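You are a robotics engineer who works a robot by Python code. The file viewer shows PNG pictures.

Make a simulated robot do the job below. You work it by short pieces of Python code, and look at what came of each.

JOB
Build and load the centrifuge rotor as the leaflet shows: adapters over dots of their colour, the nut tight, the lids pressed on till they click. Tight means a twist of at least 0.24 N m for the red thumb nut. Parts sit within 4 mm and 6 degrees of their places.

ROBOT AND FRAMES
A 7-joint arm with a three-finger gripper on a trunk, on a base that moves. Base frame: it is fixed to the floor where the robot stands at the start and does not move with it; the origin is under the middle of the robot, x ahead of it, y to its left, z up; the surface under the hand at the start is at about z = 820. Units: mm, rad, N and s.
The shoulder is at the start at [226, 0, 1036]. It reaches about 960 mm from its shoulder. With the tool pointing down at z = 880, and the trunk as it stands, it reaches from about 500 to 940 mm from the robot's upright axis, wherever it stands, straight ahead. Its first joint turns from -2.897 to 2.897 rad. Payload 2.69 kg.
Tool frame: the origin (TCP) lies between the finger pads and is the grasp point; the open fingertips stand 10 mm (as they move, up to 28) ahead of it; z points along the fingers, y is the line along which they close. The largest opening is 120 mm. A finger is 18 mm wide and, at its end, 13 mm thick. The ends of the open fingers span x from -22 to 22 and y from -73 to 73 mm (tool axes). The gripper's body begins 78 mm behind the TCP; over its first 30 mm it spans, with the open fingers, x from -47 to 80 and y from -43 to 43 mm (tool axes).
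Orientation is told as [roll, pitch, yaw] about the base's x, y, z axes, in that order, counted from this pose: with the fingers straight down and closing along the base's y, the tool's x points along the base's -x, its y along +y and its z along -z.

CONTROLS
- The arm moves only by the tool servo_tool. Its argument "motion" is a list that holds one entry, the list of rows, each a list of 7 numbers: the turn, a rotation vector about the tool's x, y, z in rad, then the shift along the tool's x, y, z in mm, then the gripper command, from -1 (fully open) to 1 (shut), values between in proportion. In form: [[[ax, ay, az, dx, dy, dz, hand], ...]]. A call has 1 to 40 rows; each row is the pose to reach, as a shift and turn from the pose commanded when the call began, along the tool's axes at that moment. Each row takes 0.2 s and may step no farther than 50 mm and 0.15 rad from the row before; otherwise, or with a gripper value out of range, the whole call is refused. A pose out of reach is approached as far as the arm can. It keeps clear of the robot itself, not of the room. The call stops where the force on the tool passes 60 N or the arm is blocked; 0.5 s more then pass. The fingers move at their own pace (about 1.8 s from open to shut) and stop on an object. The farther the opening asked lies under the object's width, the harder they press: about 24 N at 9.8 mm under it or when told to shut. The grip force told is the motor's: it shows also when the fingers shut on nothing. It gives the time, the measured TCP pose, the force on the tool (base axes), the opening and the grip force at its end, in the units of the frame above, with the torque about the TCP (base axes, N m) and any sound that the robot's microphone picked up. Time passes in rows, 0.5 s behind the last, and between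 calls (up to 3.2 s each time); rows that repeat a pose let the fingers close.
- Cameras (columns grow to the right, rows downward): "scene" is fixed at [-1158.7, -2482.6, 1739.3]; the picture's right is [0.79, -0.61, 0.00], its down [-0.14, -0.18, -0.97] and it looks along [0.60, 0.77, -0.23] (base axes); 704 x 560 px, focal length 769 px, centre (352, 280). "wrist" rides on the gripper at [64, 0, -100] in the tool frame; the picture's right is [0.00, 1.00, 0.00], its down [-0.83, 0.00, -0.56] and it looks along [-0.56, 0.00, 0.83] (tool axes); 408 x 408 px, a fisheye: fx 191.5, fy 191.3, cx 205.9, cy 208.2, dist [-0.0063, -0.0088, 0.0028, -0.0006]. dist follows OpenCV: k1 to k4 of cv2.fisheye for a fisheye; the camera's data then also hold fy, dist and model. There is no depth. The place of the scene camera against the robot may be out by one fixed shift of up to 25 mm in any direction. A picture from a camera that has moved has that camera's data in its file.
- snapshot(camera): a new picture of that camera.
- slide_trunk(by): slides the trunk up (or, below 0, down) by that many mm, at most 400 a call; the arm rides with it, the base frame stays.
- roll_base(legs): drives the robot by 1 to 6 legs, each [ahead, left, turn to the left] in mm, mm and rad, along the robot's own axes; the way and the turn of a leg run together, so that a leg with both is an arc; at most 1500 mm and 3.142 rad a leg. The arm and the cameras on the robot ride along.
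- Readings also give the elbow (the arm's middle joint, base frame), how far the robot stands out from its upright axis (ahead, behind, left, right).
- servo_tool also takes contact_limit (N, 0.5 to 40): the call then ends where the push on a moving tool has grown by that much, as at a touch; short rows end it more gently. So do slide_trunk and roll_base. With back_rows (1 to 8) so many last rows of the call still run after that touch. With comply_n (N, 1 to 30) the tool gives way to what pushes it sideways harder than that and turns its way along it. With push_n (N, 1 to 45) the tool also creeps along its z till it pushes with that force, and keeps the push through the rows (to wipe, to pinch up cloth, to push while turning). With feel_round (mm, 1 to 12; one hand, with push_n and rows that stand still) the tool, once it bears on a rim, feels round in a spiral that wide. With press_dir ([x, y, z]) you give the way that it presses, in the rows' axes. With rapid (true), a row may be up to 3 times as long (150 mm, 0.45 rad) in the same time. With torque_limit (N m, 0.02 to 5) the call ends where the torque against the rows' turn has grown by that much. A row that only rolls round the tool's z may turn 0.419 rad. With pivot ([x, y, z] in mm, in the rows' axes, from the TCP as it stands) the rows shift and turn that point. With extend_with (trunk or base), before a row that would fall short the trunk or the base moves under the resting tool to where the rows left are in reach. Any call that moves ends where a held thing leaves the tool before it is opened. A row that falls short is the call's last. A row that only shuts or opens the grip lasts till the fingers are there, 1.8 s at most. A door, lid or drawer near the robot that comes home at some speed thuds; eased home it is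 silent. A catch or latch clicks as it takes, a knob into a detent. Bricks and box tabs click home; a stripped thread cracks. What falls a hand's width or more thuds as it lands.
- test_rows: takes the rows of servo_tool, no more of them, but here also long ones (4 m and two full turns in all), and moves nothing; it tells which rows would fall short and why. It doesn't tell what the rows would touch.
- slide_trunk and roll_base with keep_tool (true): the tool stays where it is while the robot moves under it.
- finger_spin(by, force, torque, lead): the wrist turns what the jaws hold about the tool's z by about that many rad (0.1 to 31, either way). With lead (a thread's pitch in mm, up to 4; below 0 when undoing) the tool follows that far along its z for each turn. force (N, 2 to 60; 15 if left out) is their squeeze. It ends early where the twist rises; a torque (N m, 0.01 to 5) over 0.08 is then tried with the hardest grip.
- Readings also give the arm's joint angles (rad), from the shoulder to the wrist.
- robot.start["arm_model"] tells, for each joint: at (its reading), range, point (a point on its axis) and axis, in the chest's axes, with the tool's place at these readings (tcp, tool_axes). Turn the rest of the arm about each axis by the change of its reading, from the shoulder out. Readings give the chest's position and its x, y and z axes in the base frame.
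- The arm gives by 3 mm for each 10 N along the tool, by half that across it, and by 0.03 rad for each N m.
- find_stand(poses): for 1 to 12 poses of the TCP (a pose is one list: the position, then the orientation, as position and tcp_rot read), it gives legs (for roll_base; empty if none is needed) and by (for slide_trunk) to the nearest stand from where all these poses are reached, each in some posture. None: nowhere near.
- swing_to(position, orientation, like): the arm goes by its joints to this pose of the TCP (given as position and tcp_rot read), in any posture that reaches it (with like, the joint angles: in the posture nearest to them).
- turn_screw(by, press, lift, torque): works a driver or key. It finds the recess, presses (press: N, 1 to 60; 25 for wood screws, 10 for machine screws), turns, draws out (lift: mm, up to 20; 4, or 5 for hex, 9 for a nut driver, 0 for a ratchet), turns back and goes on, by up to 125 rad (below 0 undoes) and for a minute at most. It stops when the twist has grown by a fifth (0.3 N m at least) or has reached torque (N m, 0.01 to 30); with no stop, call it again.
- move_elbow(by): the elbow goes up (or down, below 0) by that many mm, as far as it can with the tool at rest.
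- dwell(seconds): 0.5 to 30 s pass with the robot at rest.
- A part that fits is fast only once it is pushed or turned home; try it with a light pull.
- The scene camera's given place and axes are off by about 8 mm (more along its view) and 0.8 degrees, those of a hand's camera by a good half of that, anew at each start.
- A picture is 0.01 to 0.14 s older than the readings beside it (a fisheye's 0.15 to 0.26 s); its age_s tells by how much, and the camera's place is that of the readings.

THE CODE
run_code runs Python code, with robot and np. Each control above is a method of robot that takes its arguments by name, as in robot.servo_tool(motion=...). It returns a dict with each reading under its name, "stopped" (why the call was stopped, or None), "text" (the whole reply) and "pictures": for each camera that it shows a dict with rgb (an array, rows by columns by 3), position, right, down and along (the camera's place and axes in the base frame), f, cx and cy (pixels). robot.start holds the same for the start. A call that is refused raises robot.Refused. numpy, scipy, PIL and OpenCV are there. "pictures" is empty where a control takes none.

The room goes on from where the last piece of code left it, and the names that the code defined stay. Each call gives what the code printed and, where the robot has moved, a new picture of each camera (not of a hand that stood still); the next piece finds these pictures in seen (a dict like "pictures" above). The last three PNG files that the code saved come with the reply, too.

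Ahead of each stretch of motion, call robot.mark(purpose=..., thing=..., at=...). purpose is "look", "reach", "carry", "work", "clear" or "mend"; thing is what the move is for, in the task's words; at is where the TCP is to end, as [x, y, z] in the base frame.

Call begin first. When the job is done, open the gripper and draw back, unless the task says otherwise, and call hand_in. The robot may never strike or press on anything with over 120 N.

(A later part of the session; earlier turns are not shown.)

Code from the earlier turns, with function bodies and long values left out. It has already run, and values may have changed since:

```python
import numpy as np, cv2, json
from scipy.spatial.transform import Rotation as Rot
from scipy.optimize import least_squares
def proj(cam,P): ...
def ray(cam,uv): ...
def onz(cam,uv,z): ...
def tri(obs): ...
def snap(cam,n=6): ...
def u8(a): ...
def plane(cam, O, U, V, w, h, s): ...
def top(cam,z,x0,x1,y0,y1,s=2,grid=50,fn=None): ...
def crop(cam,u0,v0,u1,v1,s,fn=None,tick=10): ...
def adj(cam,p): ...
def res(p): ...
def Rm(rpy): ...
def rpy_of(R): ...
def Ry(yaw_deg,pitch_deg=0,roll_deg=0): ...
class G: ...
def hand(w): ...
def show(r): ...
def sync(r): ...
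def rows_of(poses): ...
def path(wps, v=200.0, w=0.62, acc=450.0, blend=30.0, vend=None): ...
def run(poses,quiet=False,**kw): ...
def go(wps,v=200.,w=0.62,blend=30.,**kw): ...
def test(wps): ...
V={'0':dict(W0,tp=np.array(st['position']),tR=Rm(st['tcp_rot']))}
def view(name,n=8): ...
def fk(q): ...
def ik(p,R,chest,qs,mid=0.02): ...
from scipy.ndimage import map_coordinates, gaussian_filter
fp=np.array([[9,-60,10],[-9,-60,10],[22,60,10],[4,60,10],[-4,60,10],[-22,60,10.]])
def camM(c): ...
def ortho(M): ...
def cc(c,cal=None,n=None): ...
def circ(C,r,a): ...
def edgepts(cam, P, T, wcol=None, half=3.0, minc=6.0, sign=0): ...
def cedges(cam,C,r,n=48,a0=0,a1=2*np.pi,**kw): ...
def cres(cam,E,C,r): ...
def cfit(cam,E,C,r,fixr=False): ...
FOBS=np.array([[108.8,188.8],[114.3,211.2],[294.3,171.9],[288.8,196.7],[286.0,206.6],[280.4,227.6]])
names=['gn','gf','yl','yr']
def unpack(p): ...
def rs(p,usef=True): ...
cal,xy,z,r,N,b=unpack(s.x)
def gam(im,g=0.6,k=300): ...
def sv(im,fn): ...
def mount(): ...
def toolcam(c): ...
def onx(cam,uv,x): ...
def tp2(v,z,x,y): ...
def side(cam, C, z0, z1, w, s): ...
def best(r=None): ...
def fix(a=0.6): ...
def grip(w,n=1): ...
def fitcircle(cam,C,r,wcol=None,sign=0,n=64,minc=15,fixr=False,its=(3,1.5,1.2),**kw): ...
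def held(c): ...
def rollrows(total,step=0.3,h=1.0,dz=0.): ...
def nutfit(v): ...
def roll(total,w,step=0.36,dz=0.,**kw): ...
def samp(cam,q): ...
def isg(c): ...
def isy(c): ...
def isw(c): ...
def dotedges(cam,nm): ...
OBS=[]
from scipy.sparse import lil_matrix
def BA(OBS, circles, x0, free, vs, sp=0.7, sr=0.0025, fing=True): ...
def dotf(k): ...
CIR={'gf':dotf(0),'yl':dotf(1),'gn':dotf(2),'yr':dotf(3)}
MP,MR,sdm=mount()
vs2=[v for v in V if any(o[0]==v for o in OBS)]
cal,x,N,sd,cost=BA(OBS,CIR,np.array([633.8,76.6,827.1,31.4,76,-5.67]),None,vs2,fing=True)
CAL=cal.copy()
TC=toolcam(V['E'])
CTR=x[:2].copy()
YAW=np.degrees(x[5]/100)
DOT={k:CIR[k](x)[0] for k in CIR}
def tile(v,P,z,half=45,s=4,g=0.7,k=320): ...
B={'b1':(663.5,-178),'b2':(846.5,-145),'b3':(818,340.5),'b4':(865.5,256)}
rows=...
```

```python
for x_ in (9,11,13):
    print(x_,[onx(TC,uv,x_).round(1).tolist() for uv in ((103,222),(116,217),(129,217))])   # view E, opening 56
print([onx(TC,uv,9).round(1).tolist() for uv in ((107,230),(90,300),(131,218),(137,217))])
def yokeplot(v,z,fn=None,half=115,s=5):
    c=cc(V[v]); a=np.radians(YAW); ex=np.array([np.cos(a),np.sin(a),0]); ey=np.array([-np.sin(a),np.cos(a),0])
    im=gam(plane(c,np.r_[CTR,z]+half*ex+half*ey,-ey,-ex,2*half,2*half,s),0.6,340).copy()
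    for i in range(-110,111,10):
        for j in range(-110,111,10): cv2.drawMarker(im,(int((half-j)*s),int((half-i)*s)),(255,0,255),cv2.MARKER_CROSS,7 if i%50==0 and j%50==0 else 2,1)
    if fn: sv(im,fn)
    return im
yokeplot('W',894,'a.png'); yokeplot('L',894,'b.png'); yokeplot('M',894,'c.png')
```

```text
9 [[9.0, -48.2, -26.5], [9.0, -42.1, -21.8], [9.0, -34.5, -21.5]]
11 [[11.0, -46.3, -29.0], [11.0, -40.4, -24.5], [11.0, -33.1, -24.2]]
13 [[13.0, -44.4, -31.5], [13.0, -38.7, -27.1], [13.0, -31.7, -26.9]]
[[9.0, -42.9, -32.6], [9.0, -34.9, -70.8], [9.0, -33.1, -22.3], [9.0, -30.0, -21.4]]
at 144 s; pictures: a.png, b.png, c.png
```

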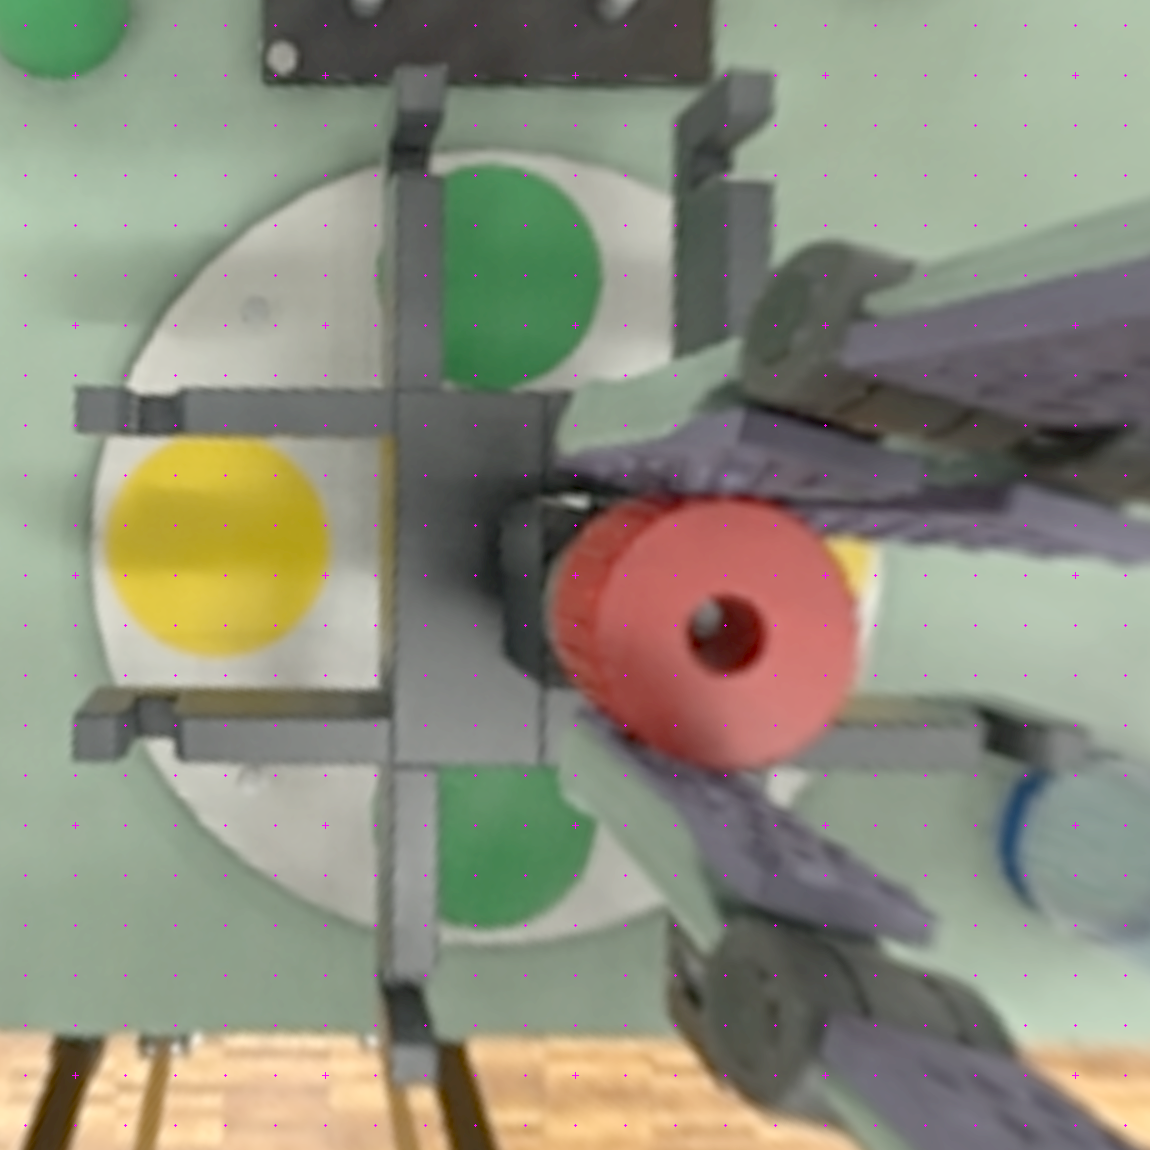

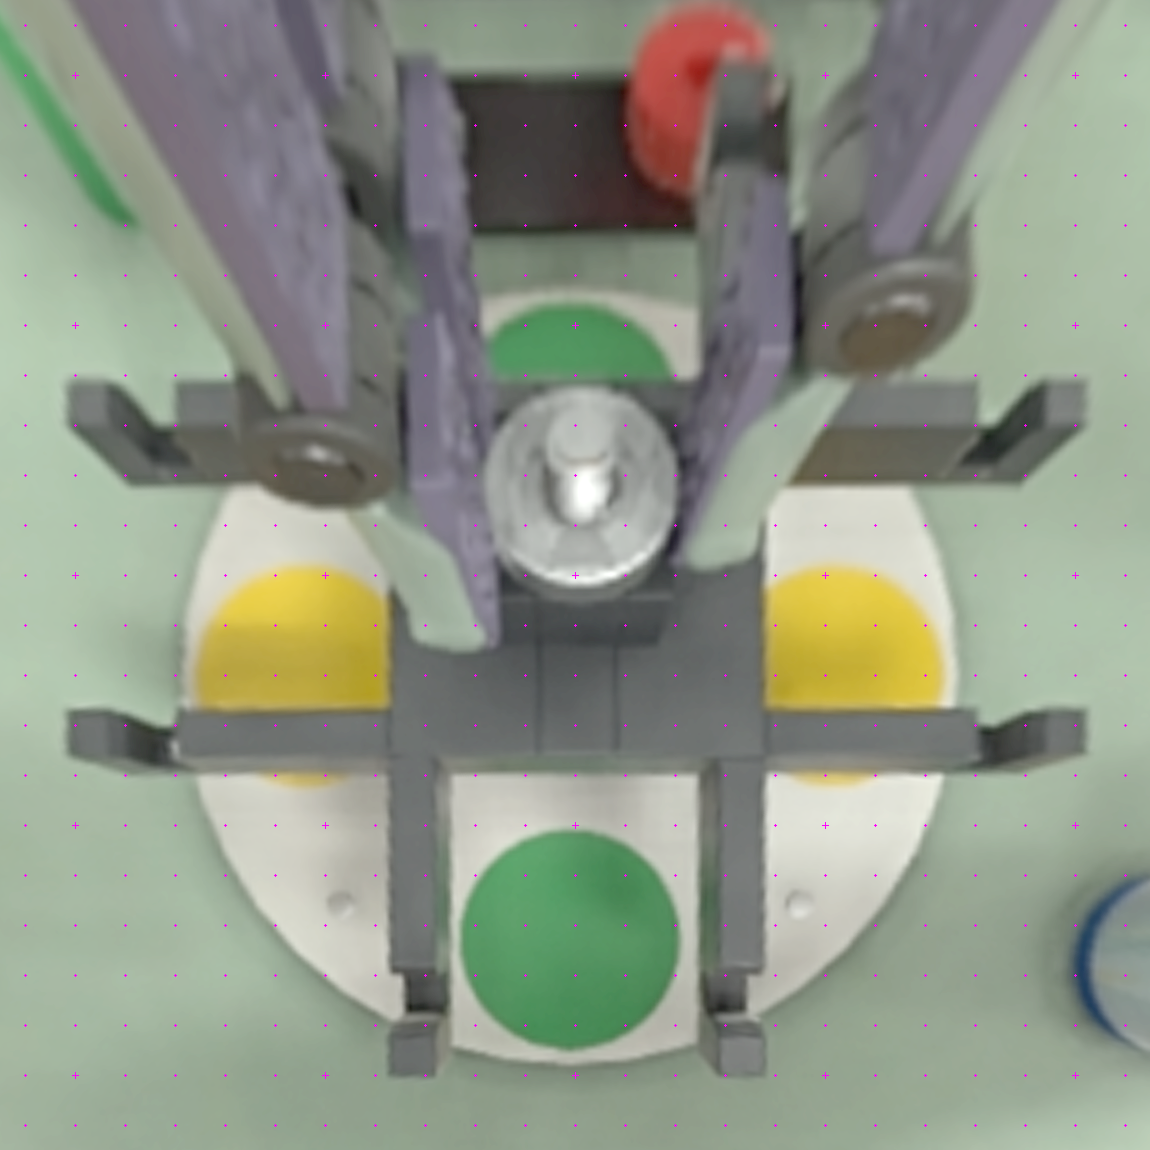

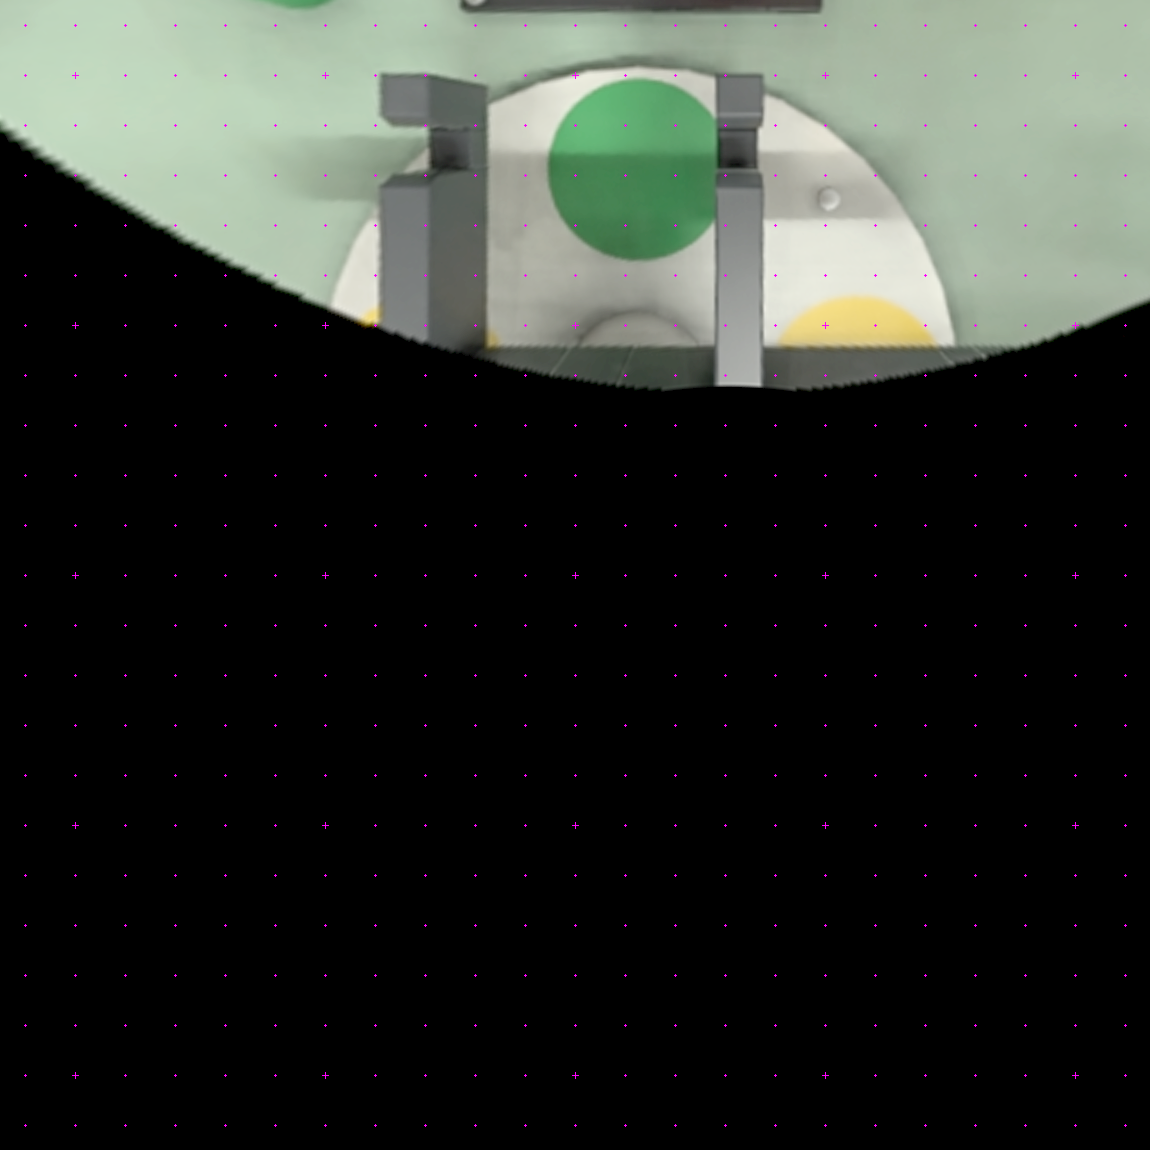

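```python
YK=-3.9
def slot(k,r=85.): a=np.radians(YK)+k*np.pi/2; return CTR+r*np.array([np.cos(a),np.sin(a)])   # 0 back,1 left,2 front,3 right
print([slot(k).round(1) for k in range(4)])
def chk(ps):
    t=robot.test_rows(motion=[rows_of(ps[:40])])['text']; 
    if 'every row' not in t: print(t)
    return 'every row' in t
def go(wps,v=200.,w=0.62,blend=30.,check=True,**kw):
    ps=path(wps,v=v,w=w,blend=blend)
    if check and not chk(ps): raise RuntimeError('out of reach')
    return run(ps,**kw)
robot.mark(purpose='clear',thing='red thumb nut',at=[634,76,995])
r=run([(G.p,G.R,hand(52))],quiet=True); fix(0.8)
robot.mark(purpose='reach',thing='bucket 1',at=[663.5,-178,891])
r=go([([634.5,74,1000],None,None),([663.5,-178,985],Ry(-135.6),68),([663.5,-178,925],None,None)],v=190,blend=30); c=view('b1a',10)
sv(gam(crop(c,110,100,300,290,6,tick=10),0.7,330),'a.png')
```

```text
[array([717.8,  70.3]), array([638.7, 160.9]), array([548.2,  81.8]), array([627.2,  -8.7])]
t 147.8 pos [662.3, -178.3, 926.1] rpy [   0.2   -0.2 -135.6] F [-0.2, -0.7, 0.1] T [0.01, -0.01, 0.01] w 67.8 gf 0.1 stop None
   q [1.735, 1.805, -1.433, 1.81, -1.312, 1.648, -0.675] elbow [302.9, -179.0, 1124.8]
   > joints allow a turn about the tool's z of: [1.571, -2.269]
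   err [-1.2 -0.3  1.1] [-0.32  0.    0.04]
at 148 s; pictures: scene, wrist, a.png
```

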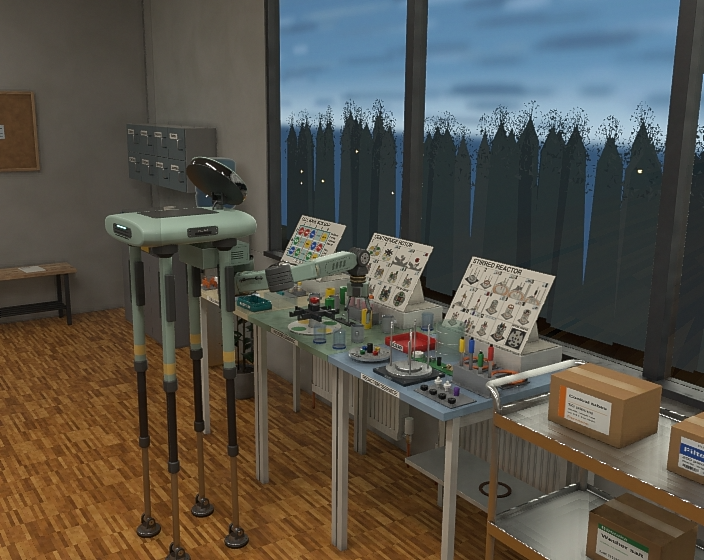

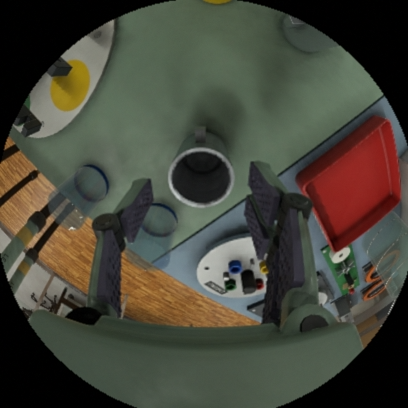

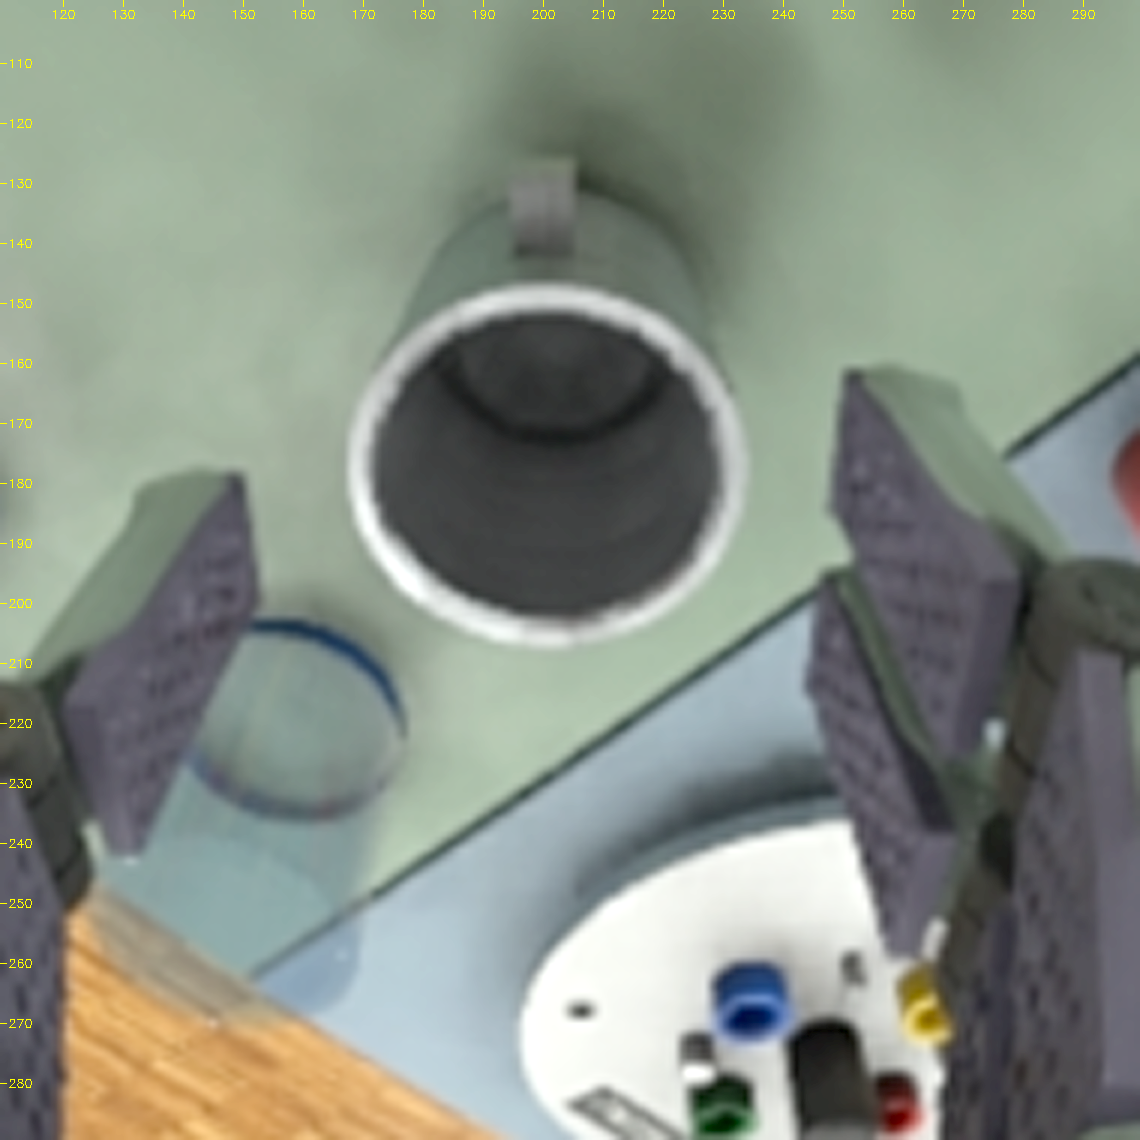

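```python
def ttile(v,z,cx=0,cy=0,half=45,s=10,g=0.7,k=330,step=10):
    T=held(V[v]); im=gam(plane(T,[cx-half,cy+half,z],[0,-1,0],[1,0,0],2*half,2*half,s),g,k).copy()
    for a in range(-200,201,step):
        for b in range(-200,201,step):
            if abs(a-cx)<half and abs(b-cy)<half: cv2.drawMarker(im,(int((half-(b-cy))*s),int((half+(a-cx))*s)),(255,0,255),cv2.MARKER_CROSS,13 if a==b==0 else 5,1)
    return im
def lineedge(T,P0,P1,nrm,n=10,**kw):
    P=np.linspace(P0,P1,n); E,ok,m=edgepts(T,P,np.tile(np.asarray(nrm,float),(n,1)),**kw)
    return onz(T,E[ok],P0[2]) if ok.sum() else np.zeros((0,3))
def lugy(v,C,zl,x0=27.5,x1=33):
    T=held(V[v]); y=C[1]
    for h in (3.,1.5):
        a=lineedge(T,[C[0]+x0,y+4,zl],[C[0]+x1,y+4,zl],[0,1,0],half=h,minc=4); b=lineedge(T,[C[0]+x0,y-4,zl],[C[0]+x1,y-4,zl],[0,-1,0],half=h,minc=4)
        ya,yb=np.median(a[:,1]),np.median(b[:,1]); y=(ya+yb)/2
    return y,ya-yb,np.degrees(np.arctan2(y-C[1],(x0+x1)/2))
T=held(V['b1a']); z=925.6-886
Ci,ri,E,e=fitcircle(T,[0,0,z],22.3,[1,1,1],1); Co,ro,E2,e2=fitcircle(T,[0,0,z],25.3,[1,1,1],-1,its=(1.5,1.2)); print(Ci,ri,len(E),e,Co,ro,len(E2),e2)
print(lugy('b1a',Ci,z+18))
sv(ttile('b1a',z+18),'a.png')
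```

```text
[ 1.47254134  1.00732878 39.6       ] 22.81960560476719 31 0.5940837797884568 [ 1.04986544  0.81410657 39.6       ] 26.11095613618115 64 0.1019497467032196
(np.float64(-0.18877245921740293), np.float64(8.596704233754284), np.float64(-2.264326320808864))
at 148 s; pictures: a.png
```

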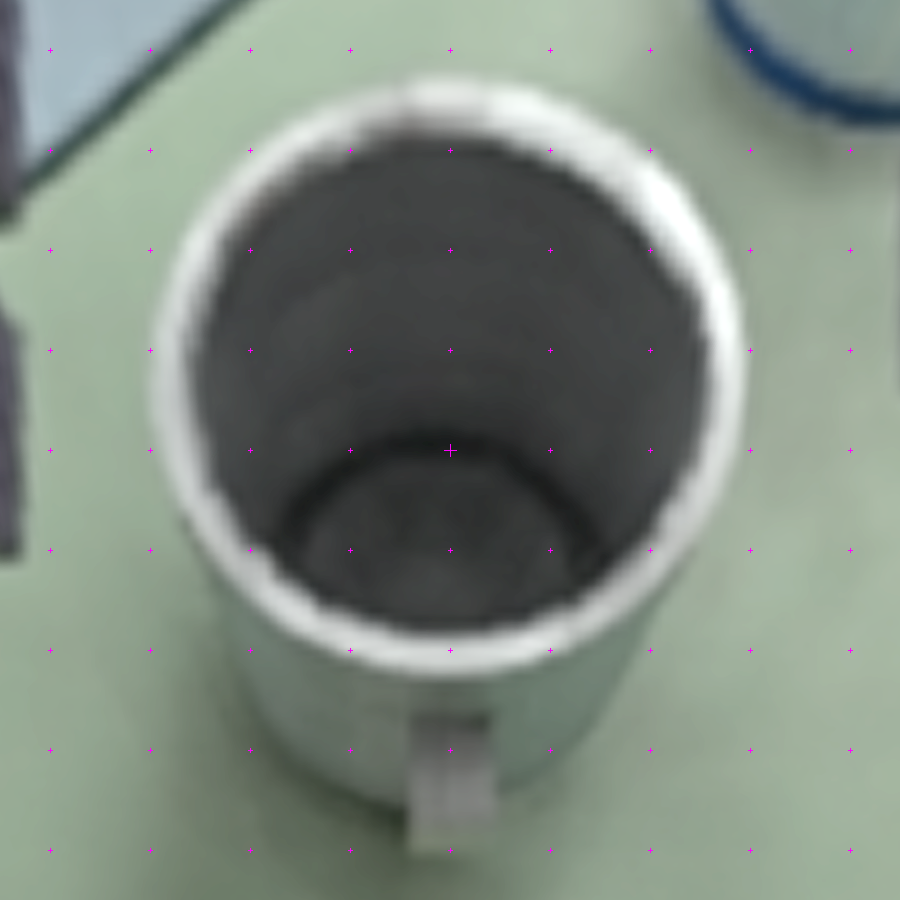

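```python
def yawnow(): return np.degrees(rpy_of(G.R)[2])
def tshift(C): return G.p+G.R@np.array([C[0],C[1],0.])
fix(0.5)
t=tshift([1.1,0.6]); yw=yawnow()+2.0
r=go([([t[0],t[1],910],Ry(yw),None),([t[0],t[1],891],None,62)],v=80,blend=8,quiet=True)
r=grip(0); c=view('b1g',6)
s2=slot(2); robot.mark(purpose='carry',thing='bucket 1',at=[*s2,920])
r=go([([t[0],t[1],990],None,None),([s2[0],s2[1],990],Ry(YK-90),None),([s2[0],s2[1],942],None,None)],v=170,blend=30); c=view('b1p',10)
sv(gam(crop(c,80,60,330,290,5,tick=10),0.7,330),'a.png')
```

```text
t 149.9 pos [665.2, -177.6, 891.6] rpy [  -0.3    0.2 -133.7] F [0.0, -0.4, -0.8] T [0.03, -0.02, 0.02] w 50.9 gf 23.3 stop None
   q [1.73, 1.759, -1.484, 1.827, -1.36, 1.609, -0.702] elbow [305.8, -182.9, 1107.5]
   > mean force: [-0.03, -0.32, 0.02]
   > joints allow a turn about the tool's z of: [2.269, -2.269]
   err [1.5 0.5 0.6] [ 0.36  0.13 -0.12]
t 153.3 pos [549.8, 81.7, 942.5] rpy [ -0.2   0.3 -93.9] F [0.1, 0.0, -1.7] T [-0.01, -0.02, -0.02] w 50.9 gf 23.6 stop None
   q [1.756, 1.834, -1.087, 2.546, -1.019, 1.604, -0.635] elbow [292.3, -174.3, 1144.2]
   > joints allow a turn about the tool's z of: [0.349, -2.443]
   err [ 1.6 -0.1  0.5] [ 0.35  0.15 -0.01]
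at 153 s; pictures: scene, wrist, a.png
```

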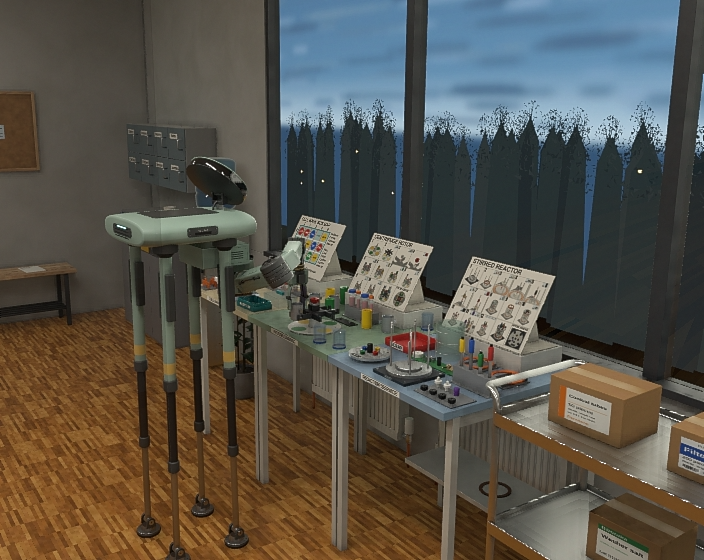

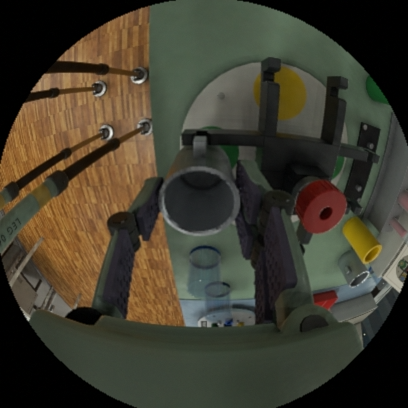

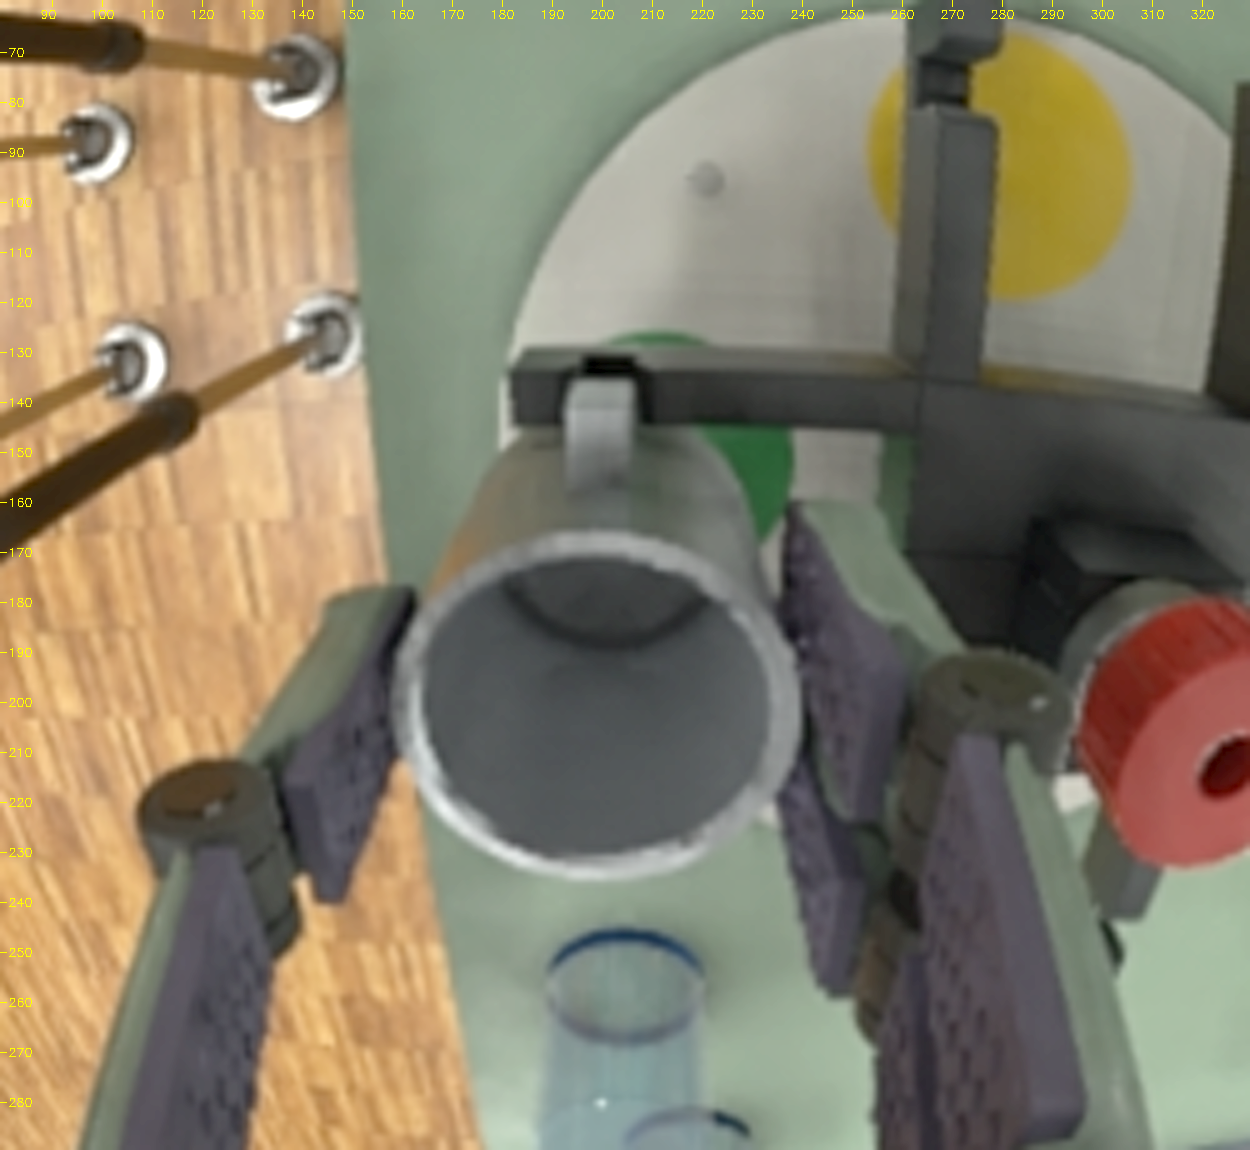

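```python
def rimfit(v,z,r=26.0):
    T=held(V[v]); C=[0,0,z]
    for it in range(3):
        Co,ro,E,e=fitcircle(T,C,r,[1,1,1],-1,its=(2,1.2),minc=12)
        z=(C[2]-TC['position'][2])*r/ro+TC['position'][2]; C=np.r_[(Co[:2]-TC['position'][:2])*r/ro+TC['position'][:2],z]
    return C,len(E),e
for v in ('b1a','b1g','b1p'):
    C,n,e=rimfit(v,39 if v=='b1a' else 5.5); print(v,C.round(2),n,round(e,2),np.round(lugy(v,C,C[2]+18),2))
za=942.5-896.5
sv(ttile('b1p',za,cx=35,cy=35,half=70,s=8),'a.png')
test([(G.p+[0,0,-k],G.R) for k in (10,20,27)])
```

```text
b1a [ 1.33  0.83 39.01] 64 0.1 [-0.17  8.55 -1.89]
b1g [-0.07  0.56  4.56] 57 0.1 [ 0.39  7.56 -0.32]
b1p [0.01 0.55 4.65] 55 0.1 [ 0.52  8.25 -0.07]
would fall short: row 2, 3 (row 2: joint 4 at its end (1 is at the shoulder); short by 6.0 mm and 0.0 rad; the last pose is in reach with the trunk moved by -50.0 mm; with extend_with the robot looks for a place from which the rows are in reach)
at 153 s; pictures: scene, wrist, a.png
```

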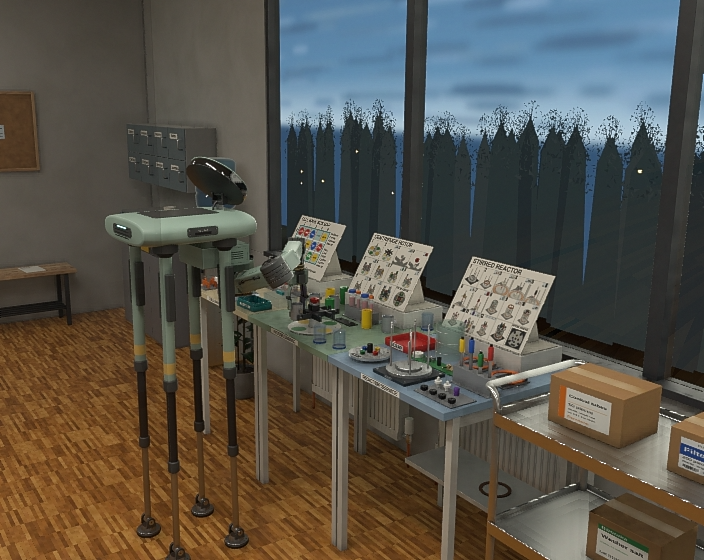

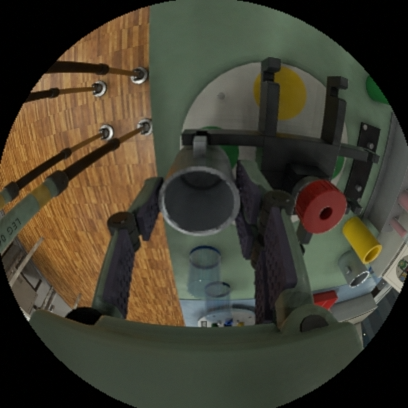

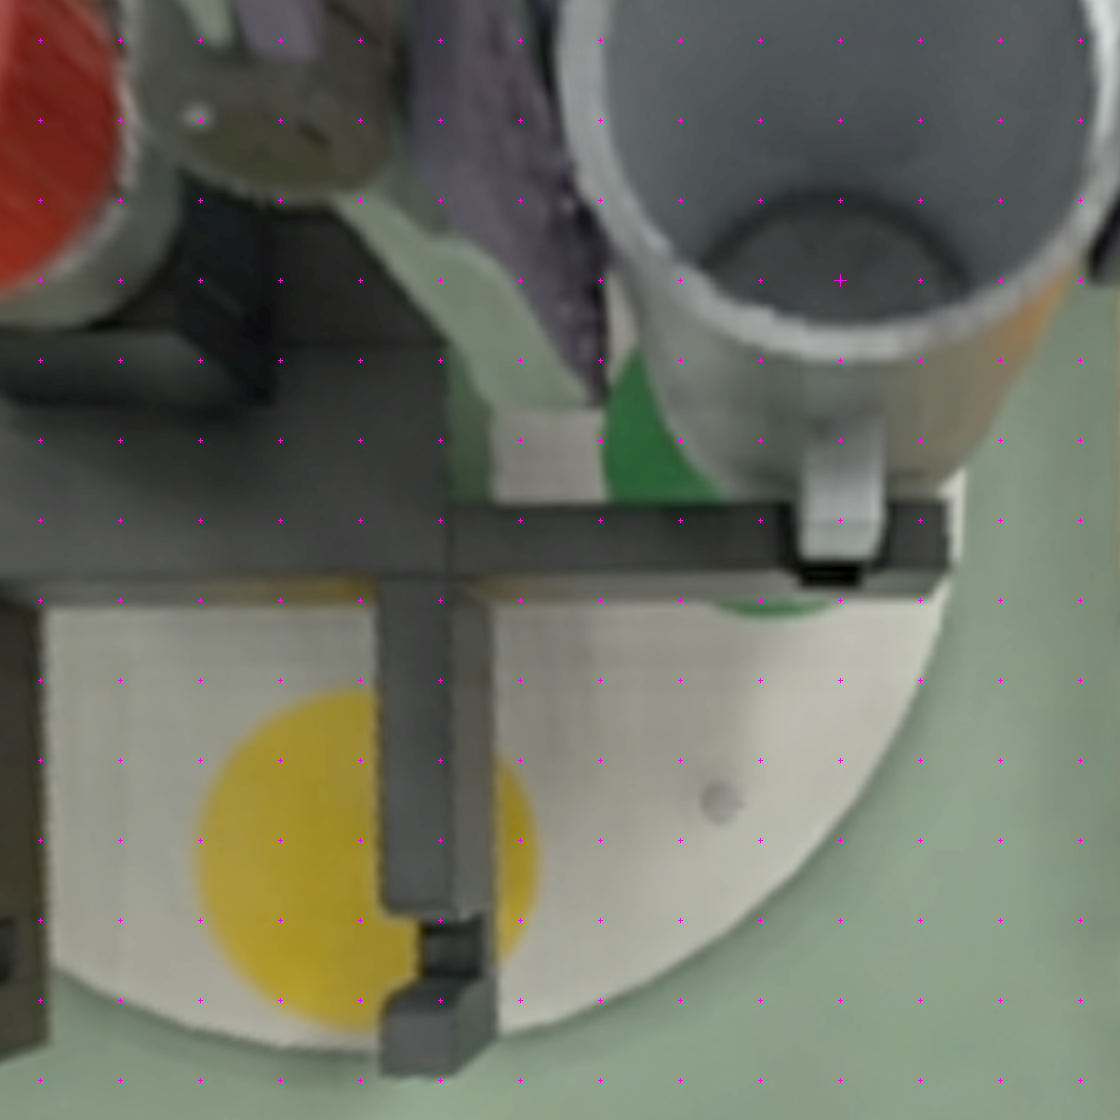

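```python
t=tshift([-0.4,0.7]); 
r=run([(t+[0,0,-2],Rot.from_rotvec([0.003,-0.004,0]).as_matrix()@G.R@Rot.from_rotvec([0,0,np.radians(-0.6)]).as_matrix(),G.h)],quiet=True)
z0=r['chest position'][2]
r=robot.slide_trunk(by=-24,contact_limit=4); G.last=r; show(r); print(r['chest position'],z0); sync(r)
c=view('b1s',8); sv(gam(crop(c,130,100,280,250,7,tick=10),0.7,330),'a.png')
```

```text
t 156.1 pos [548.9, 82.5, 918.8] rpy [ -0.1   0.4 -93.6] F [-0.3, -0.1, 0.5] T [-0.01, -0.01, 0.0] w 50.9 gf 23.5 stop the force on the tool changed by as much as was asked; the commanded pose is now the measured one
   q [1.763, 1.841, -1.093, 2.545, -1.021, 1.595, -0.654] elbow [290.2, -171.7, 1126.8]
   > stopped: the force on the tool changed by as much as was asked; the commanded pose is now the measured one
[226.1, 169.9, 1013.9] 1037.6
at 156 s; pictures: scene, wrist, a.png
```

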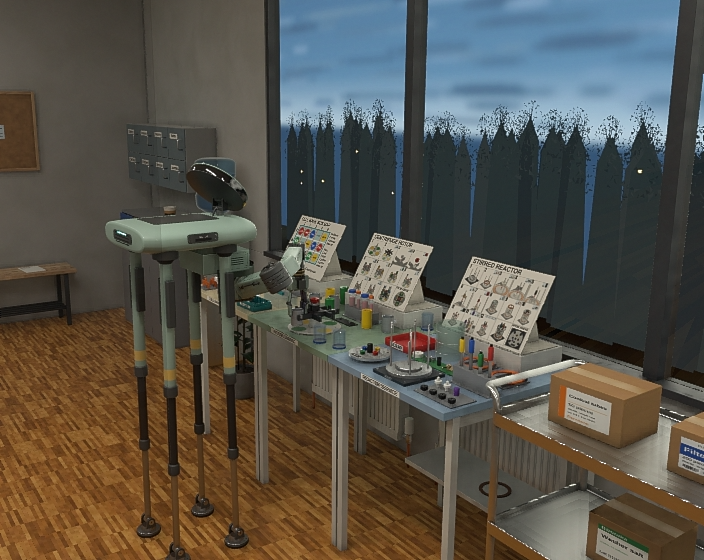

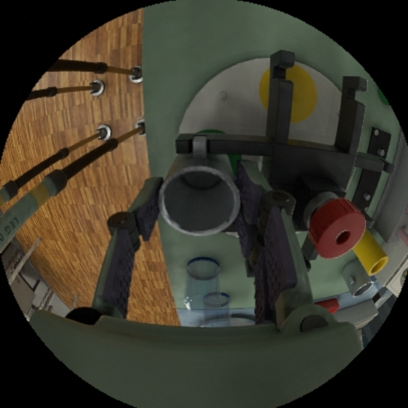

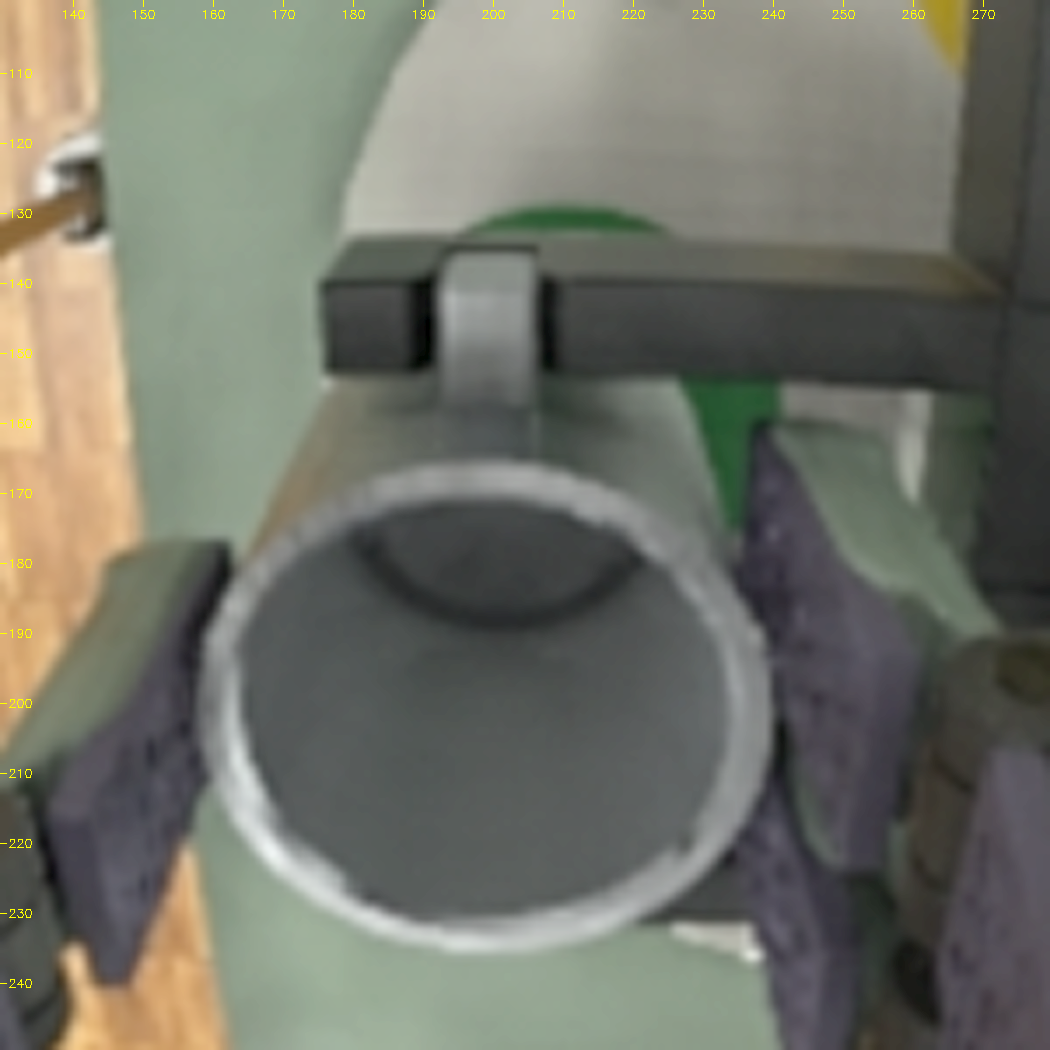

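```python
YK=-3.4
def release(thing,w,up):
    robot.mark(purpose='clear',thing=thing,at=[G.p[0],G.p[1],up])
    r=run([(G.p,G.R,hand(w))],quiet=True); fix(0.7); return r
def bmeas(v):
    C,n,e=rimfit(v,V[v]['tp'][2]-886); y,wd,a=lugy(v,C,C[2]+18); print(v,'rim',C.round(2),n,round(e,2),'lug',round(y,2),round(wd,2),round(a,2)); return C,a
release('bucket 1',64,995)
robot.mark(purpose='reach',thing='bucket 2',at=[846.5,-145,891])
r=go([([G.p[0],G.p[1],1000],None,None),([846.5,-145,995],Ry(-24),68),([846.5,-145,925],None,None)],v=190,blend=30); c=view('b2a',10)
C,a=bmeas('b2a'); sv(ttile('b2a',C[2]+18),'a.png')
```

```text
t 160.8 pos [848.1, -143.9, 925.0] rpy [  0.    0.3 -23.8] F [-0.4, -0.7, -0.3] T [0.01, 0.04, -0.01] w 67.6 gf 0.0 stop None
   q [1.173, 1.745, -1.415, 1.239, -1.452, 1.778, -2.634] elbow [493.5, -144.4, 1085.2]
   > joints allow a turn about the tool's z of: [5.76, -0.349]
   err [1.6 1.1 0. ] [0.12 0.26 0.22]
b2a rim [ 1.1  -1.11 36.42] 41 0.08 lug -0.69 7.78 0.79
at 161 s; pictures: scene, wrist, a.png
```

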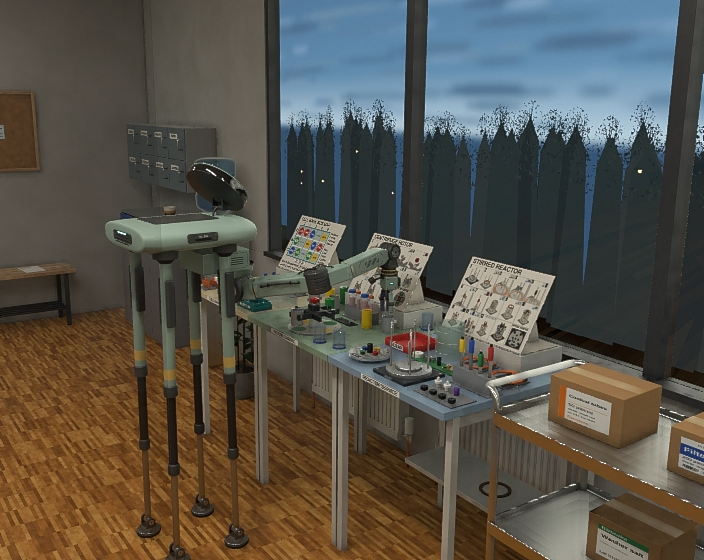

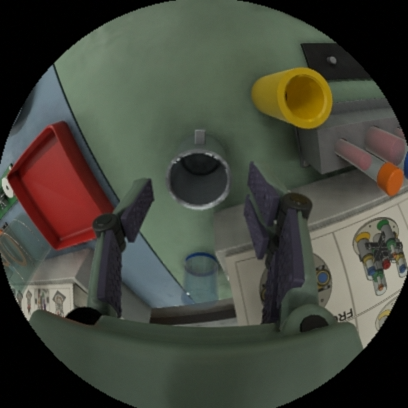

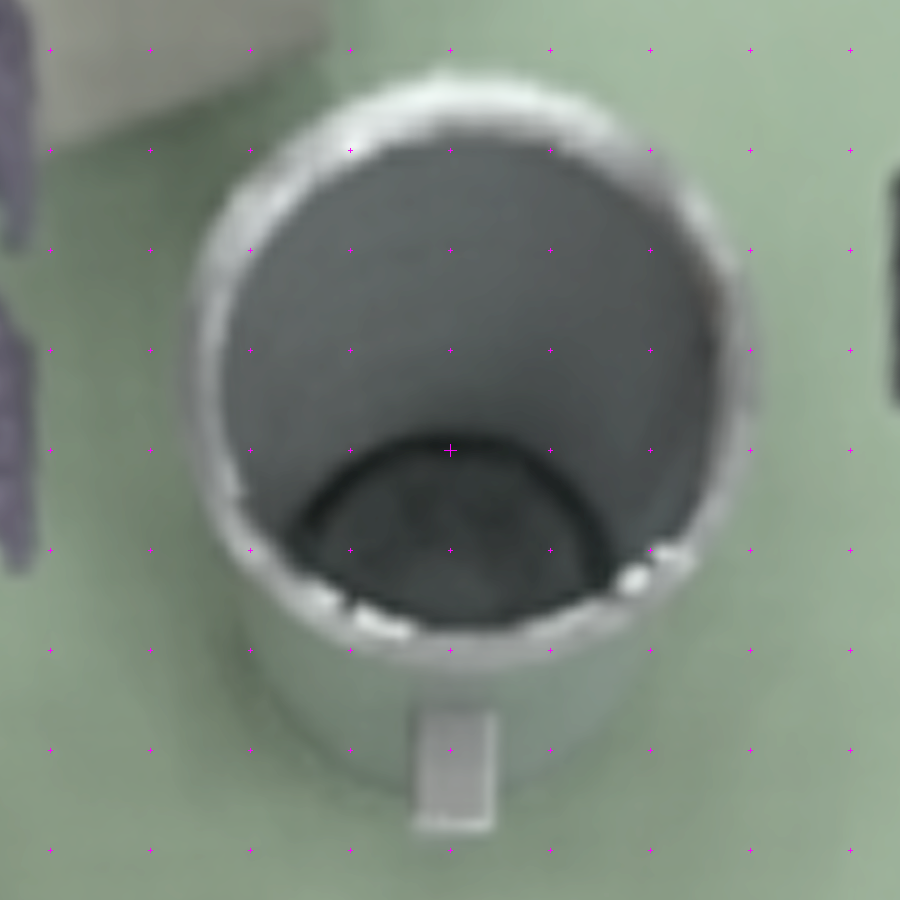

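```python
def bpick(C,a,name,k,yaw,ztop=990,zp=942):
    fix(0.4); zt=G.p[2]-(C[2]-4.6)
    t=tshift([C[0],C[1]-0.55]); yw=yawnow()-a
    go([([t[0],t[1],910],Ry(yw),None),([t[0],t[1],zt],None,62)],v=80,blend=8,quiet=True)
    grip(0)
    s=slot(k); robot.mark(purpose='carry',thing=name,at=[*s,919])
    return t,s
t,s=bpick(C,1.0,'bucket 2',3,YK)
r=go([([t[0],t[1],995],None,None),([s[0],s[1],995],Ry(YK),None),([s[0],s[1],942],None,None)],v=170,blend=30); c=view('b2p',10)
def bplace(v,sg):
    C,n,e=rimfit(v,4.6); y,wd,a=lugy(v,C,C[2]+18); print(v,'rim',C.round(2),n,'lug',round(y,2),round(wd,2),round(a,2))
    za=V[v]['tp'][2]-896.5; T=held(V[v])
    L=lineedge(T,[37,sg*12,za],[37,sg*45,za],[1,0,0],n=20,half=2.5,minc=4); Li=lineedge(T,[28.3,sg*18,za],[28.3,sg*45,za],[-1,0,0],n=20,half=2.5,minc=4)
    print('near arm outer',np.median(L[:,0]).round(2),'inner',np.median(Li[:,0]).round(2))
    for yy,n_ in ((48,-1),(57,1)):
        L=lineedge(T,[42,sg*yy,za],[75,sg*yy,za],[0,sg*n_,0],n=24,half=2.5,minc=4)
        if len(L)>5: k=np.polyfit(L[:,0],L[:,1],1); print('side arm',yy,np.polyval(k,33).round(2),'deg',np.degrees(k[0]).round(2))
    L=lineedge(T,[30,-sg*15,za],[35,-sg*15,za],[0,-sg,0],n=6,half=3,minc=4); print('end',np.median(L[:,1]).round(2))
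    sv(ttile(v,za,cx=35,cy=35*sg,half=70,s=8),'a.png')
bplace('b2p',1)
```

```text
t 163.2 pos [845.4, -145.7, 893.7] rpy [ -0.3   0.1 -24.9] F [-1.5, -0.1, -0.8] T [-0.01, -0.01, -0.03] w 51.2 gf 23.8 stop None
   q [1.194, 1.707, -1.442, 1.288, -1.478, 1.733, -2.601] elbow [489.8, -145.8, 1068.3]
   > mean force: [-0.15, -0.13, 0.5]
   > joints allow a turn about the tool's z of: [5.76, -0.349]
   err [0.1 0.2 1. ] [-0.24  0.17  0.04]
t 166.5 pos [629.5, -7.5, 942.5] rpy [ 0.   0.2 -3.4] F [-0.2, -0.5, -1.0] T [0.02, 0.02, -0.02] w 51.2 gf 23.7 stop None
   q [1.674, 1.766, -1.18, 2.21, -1.175, 1.759, -2.471] elbow [319.8, -181.7, 1099.8]
   > joints allow a turn about the tool's z of: [1.047, -0.524]
   err [1.6 1.3 0.5] [0.01 0.17 0.02]
b2p rim [-0.08  0.55  6.32] 56 lug 0.49 7.94 -0.11
near arm outer 37.18 inner 27.77
side arm 57 54.41 deg 2.81
end -16.58
at 167 s; pictures: scene, wrist, a.png
```

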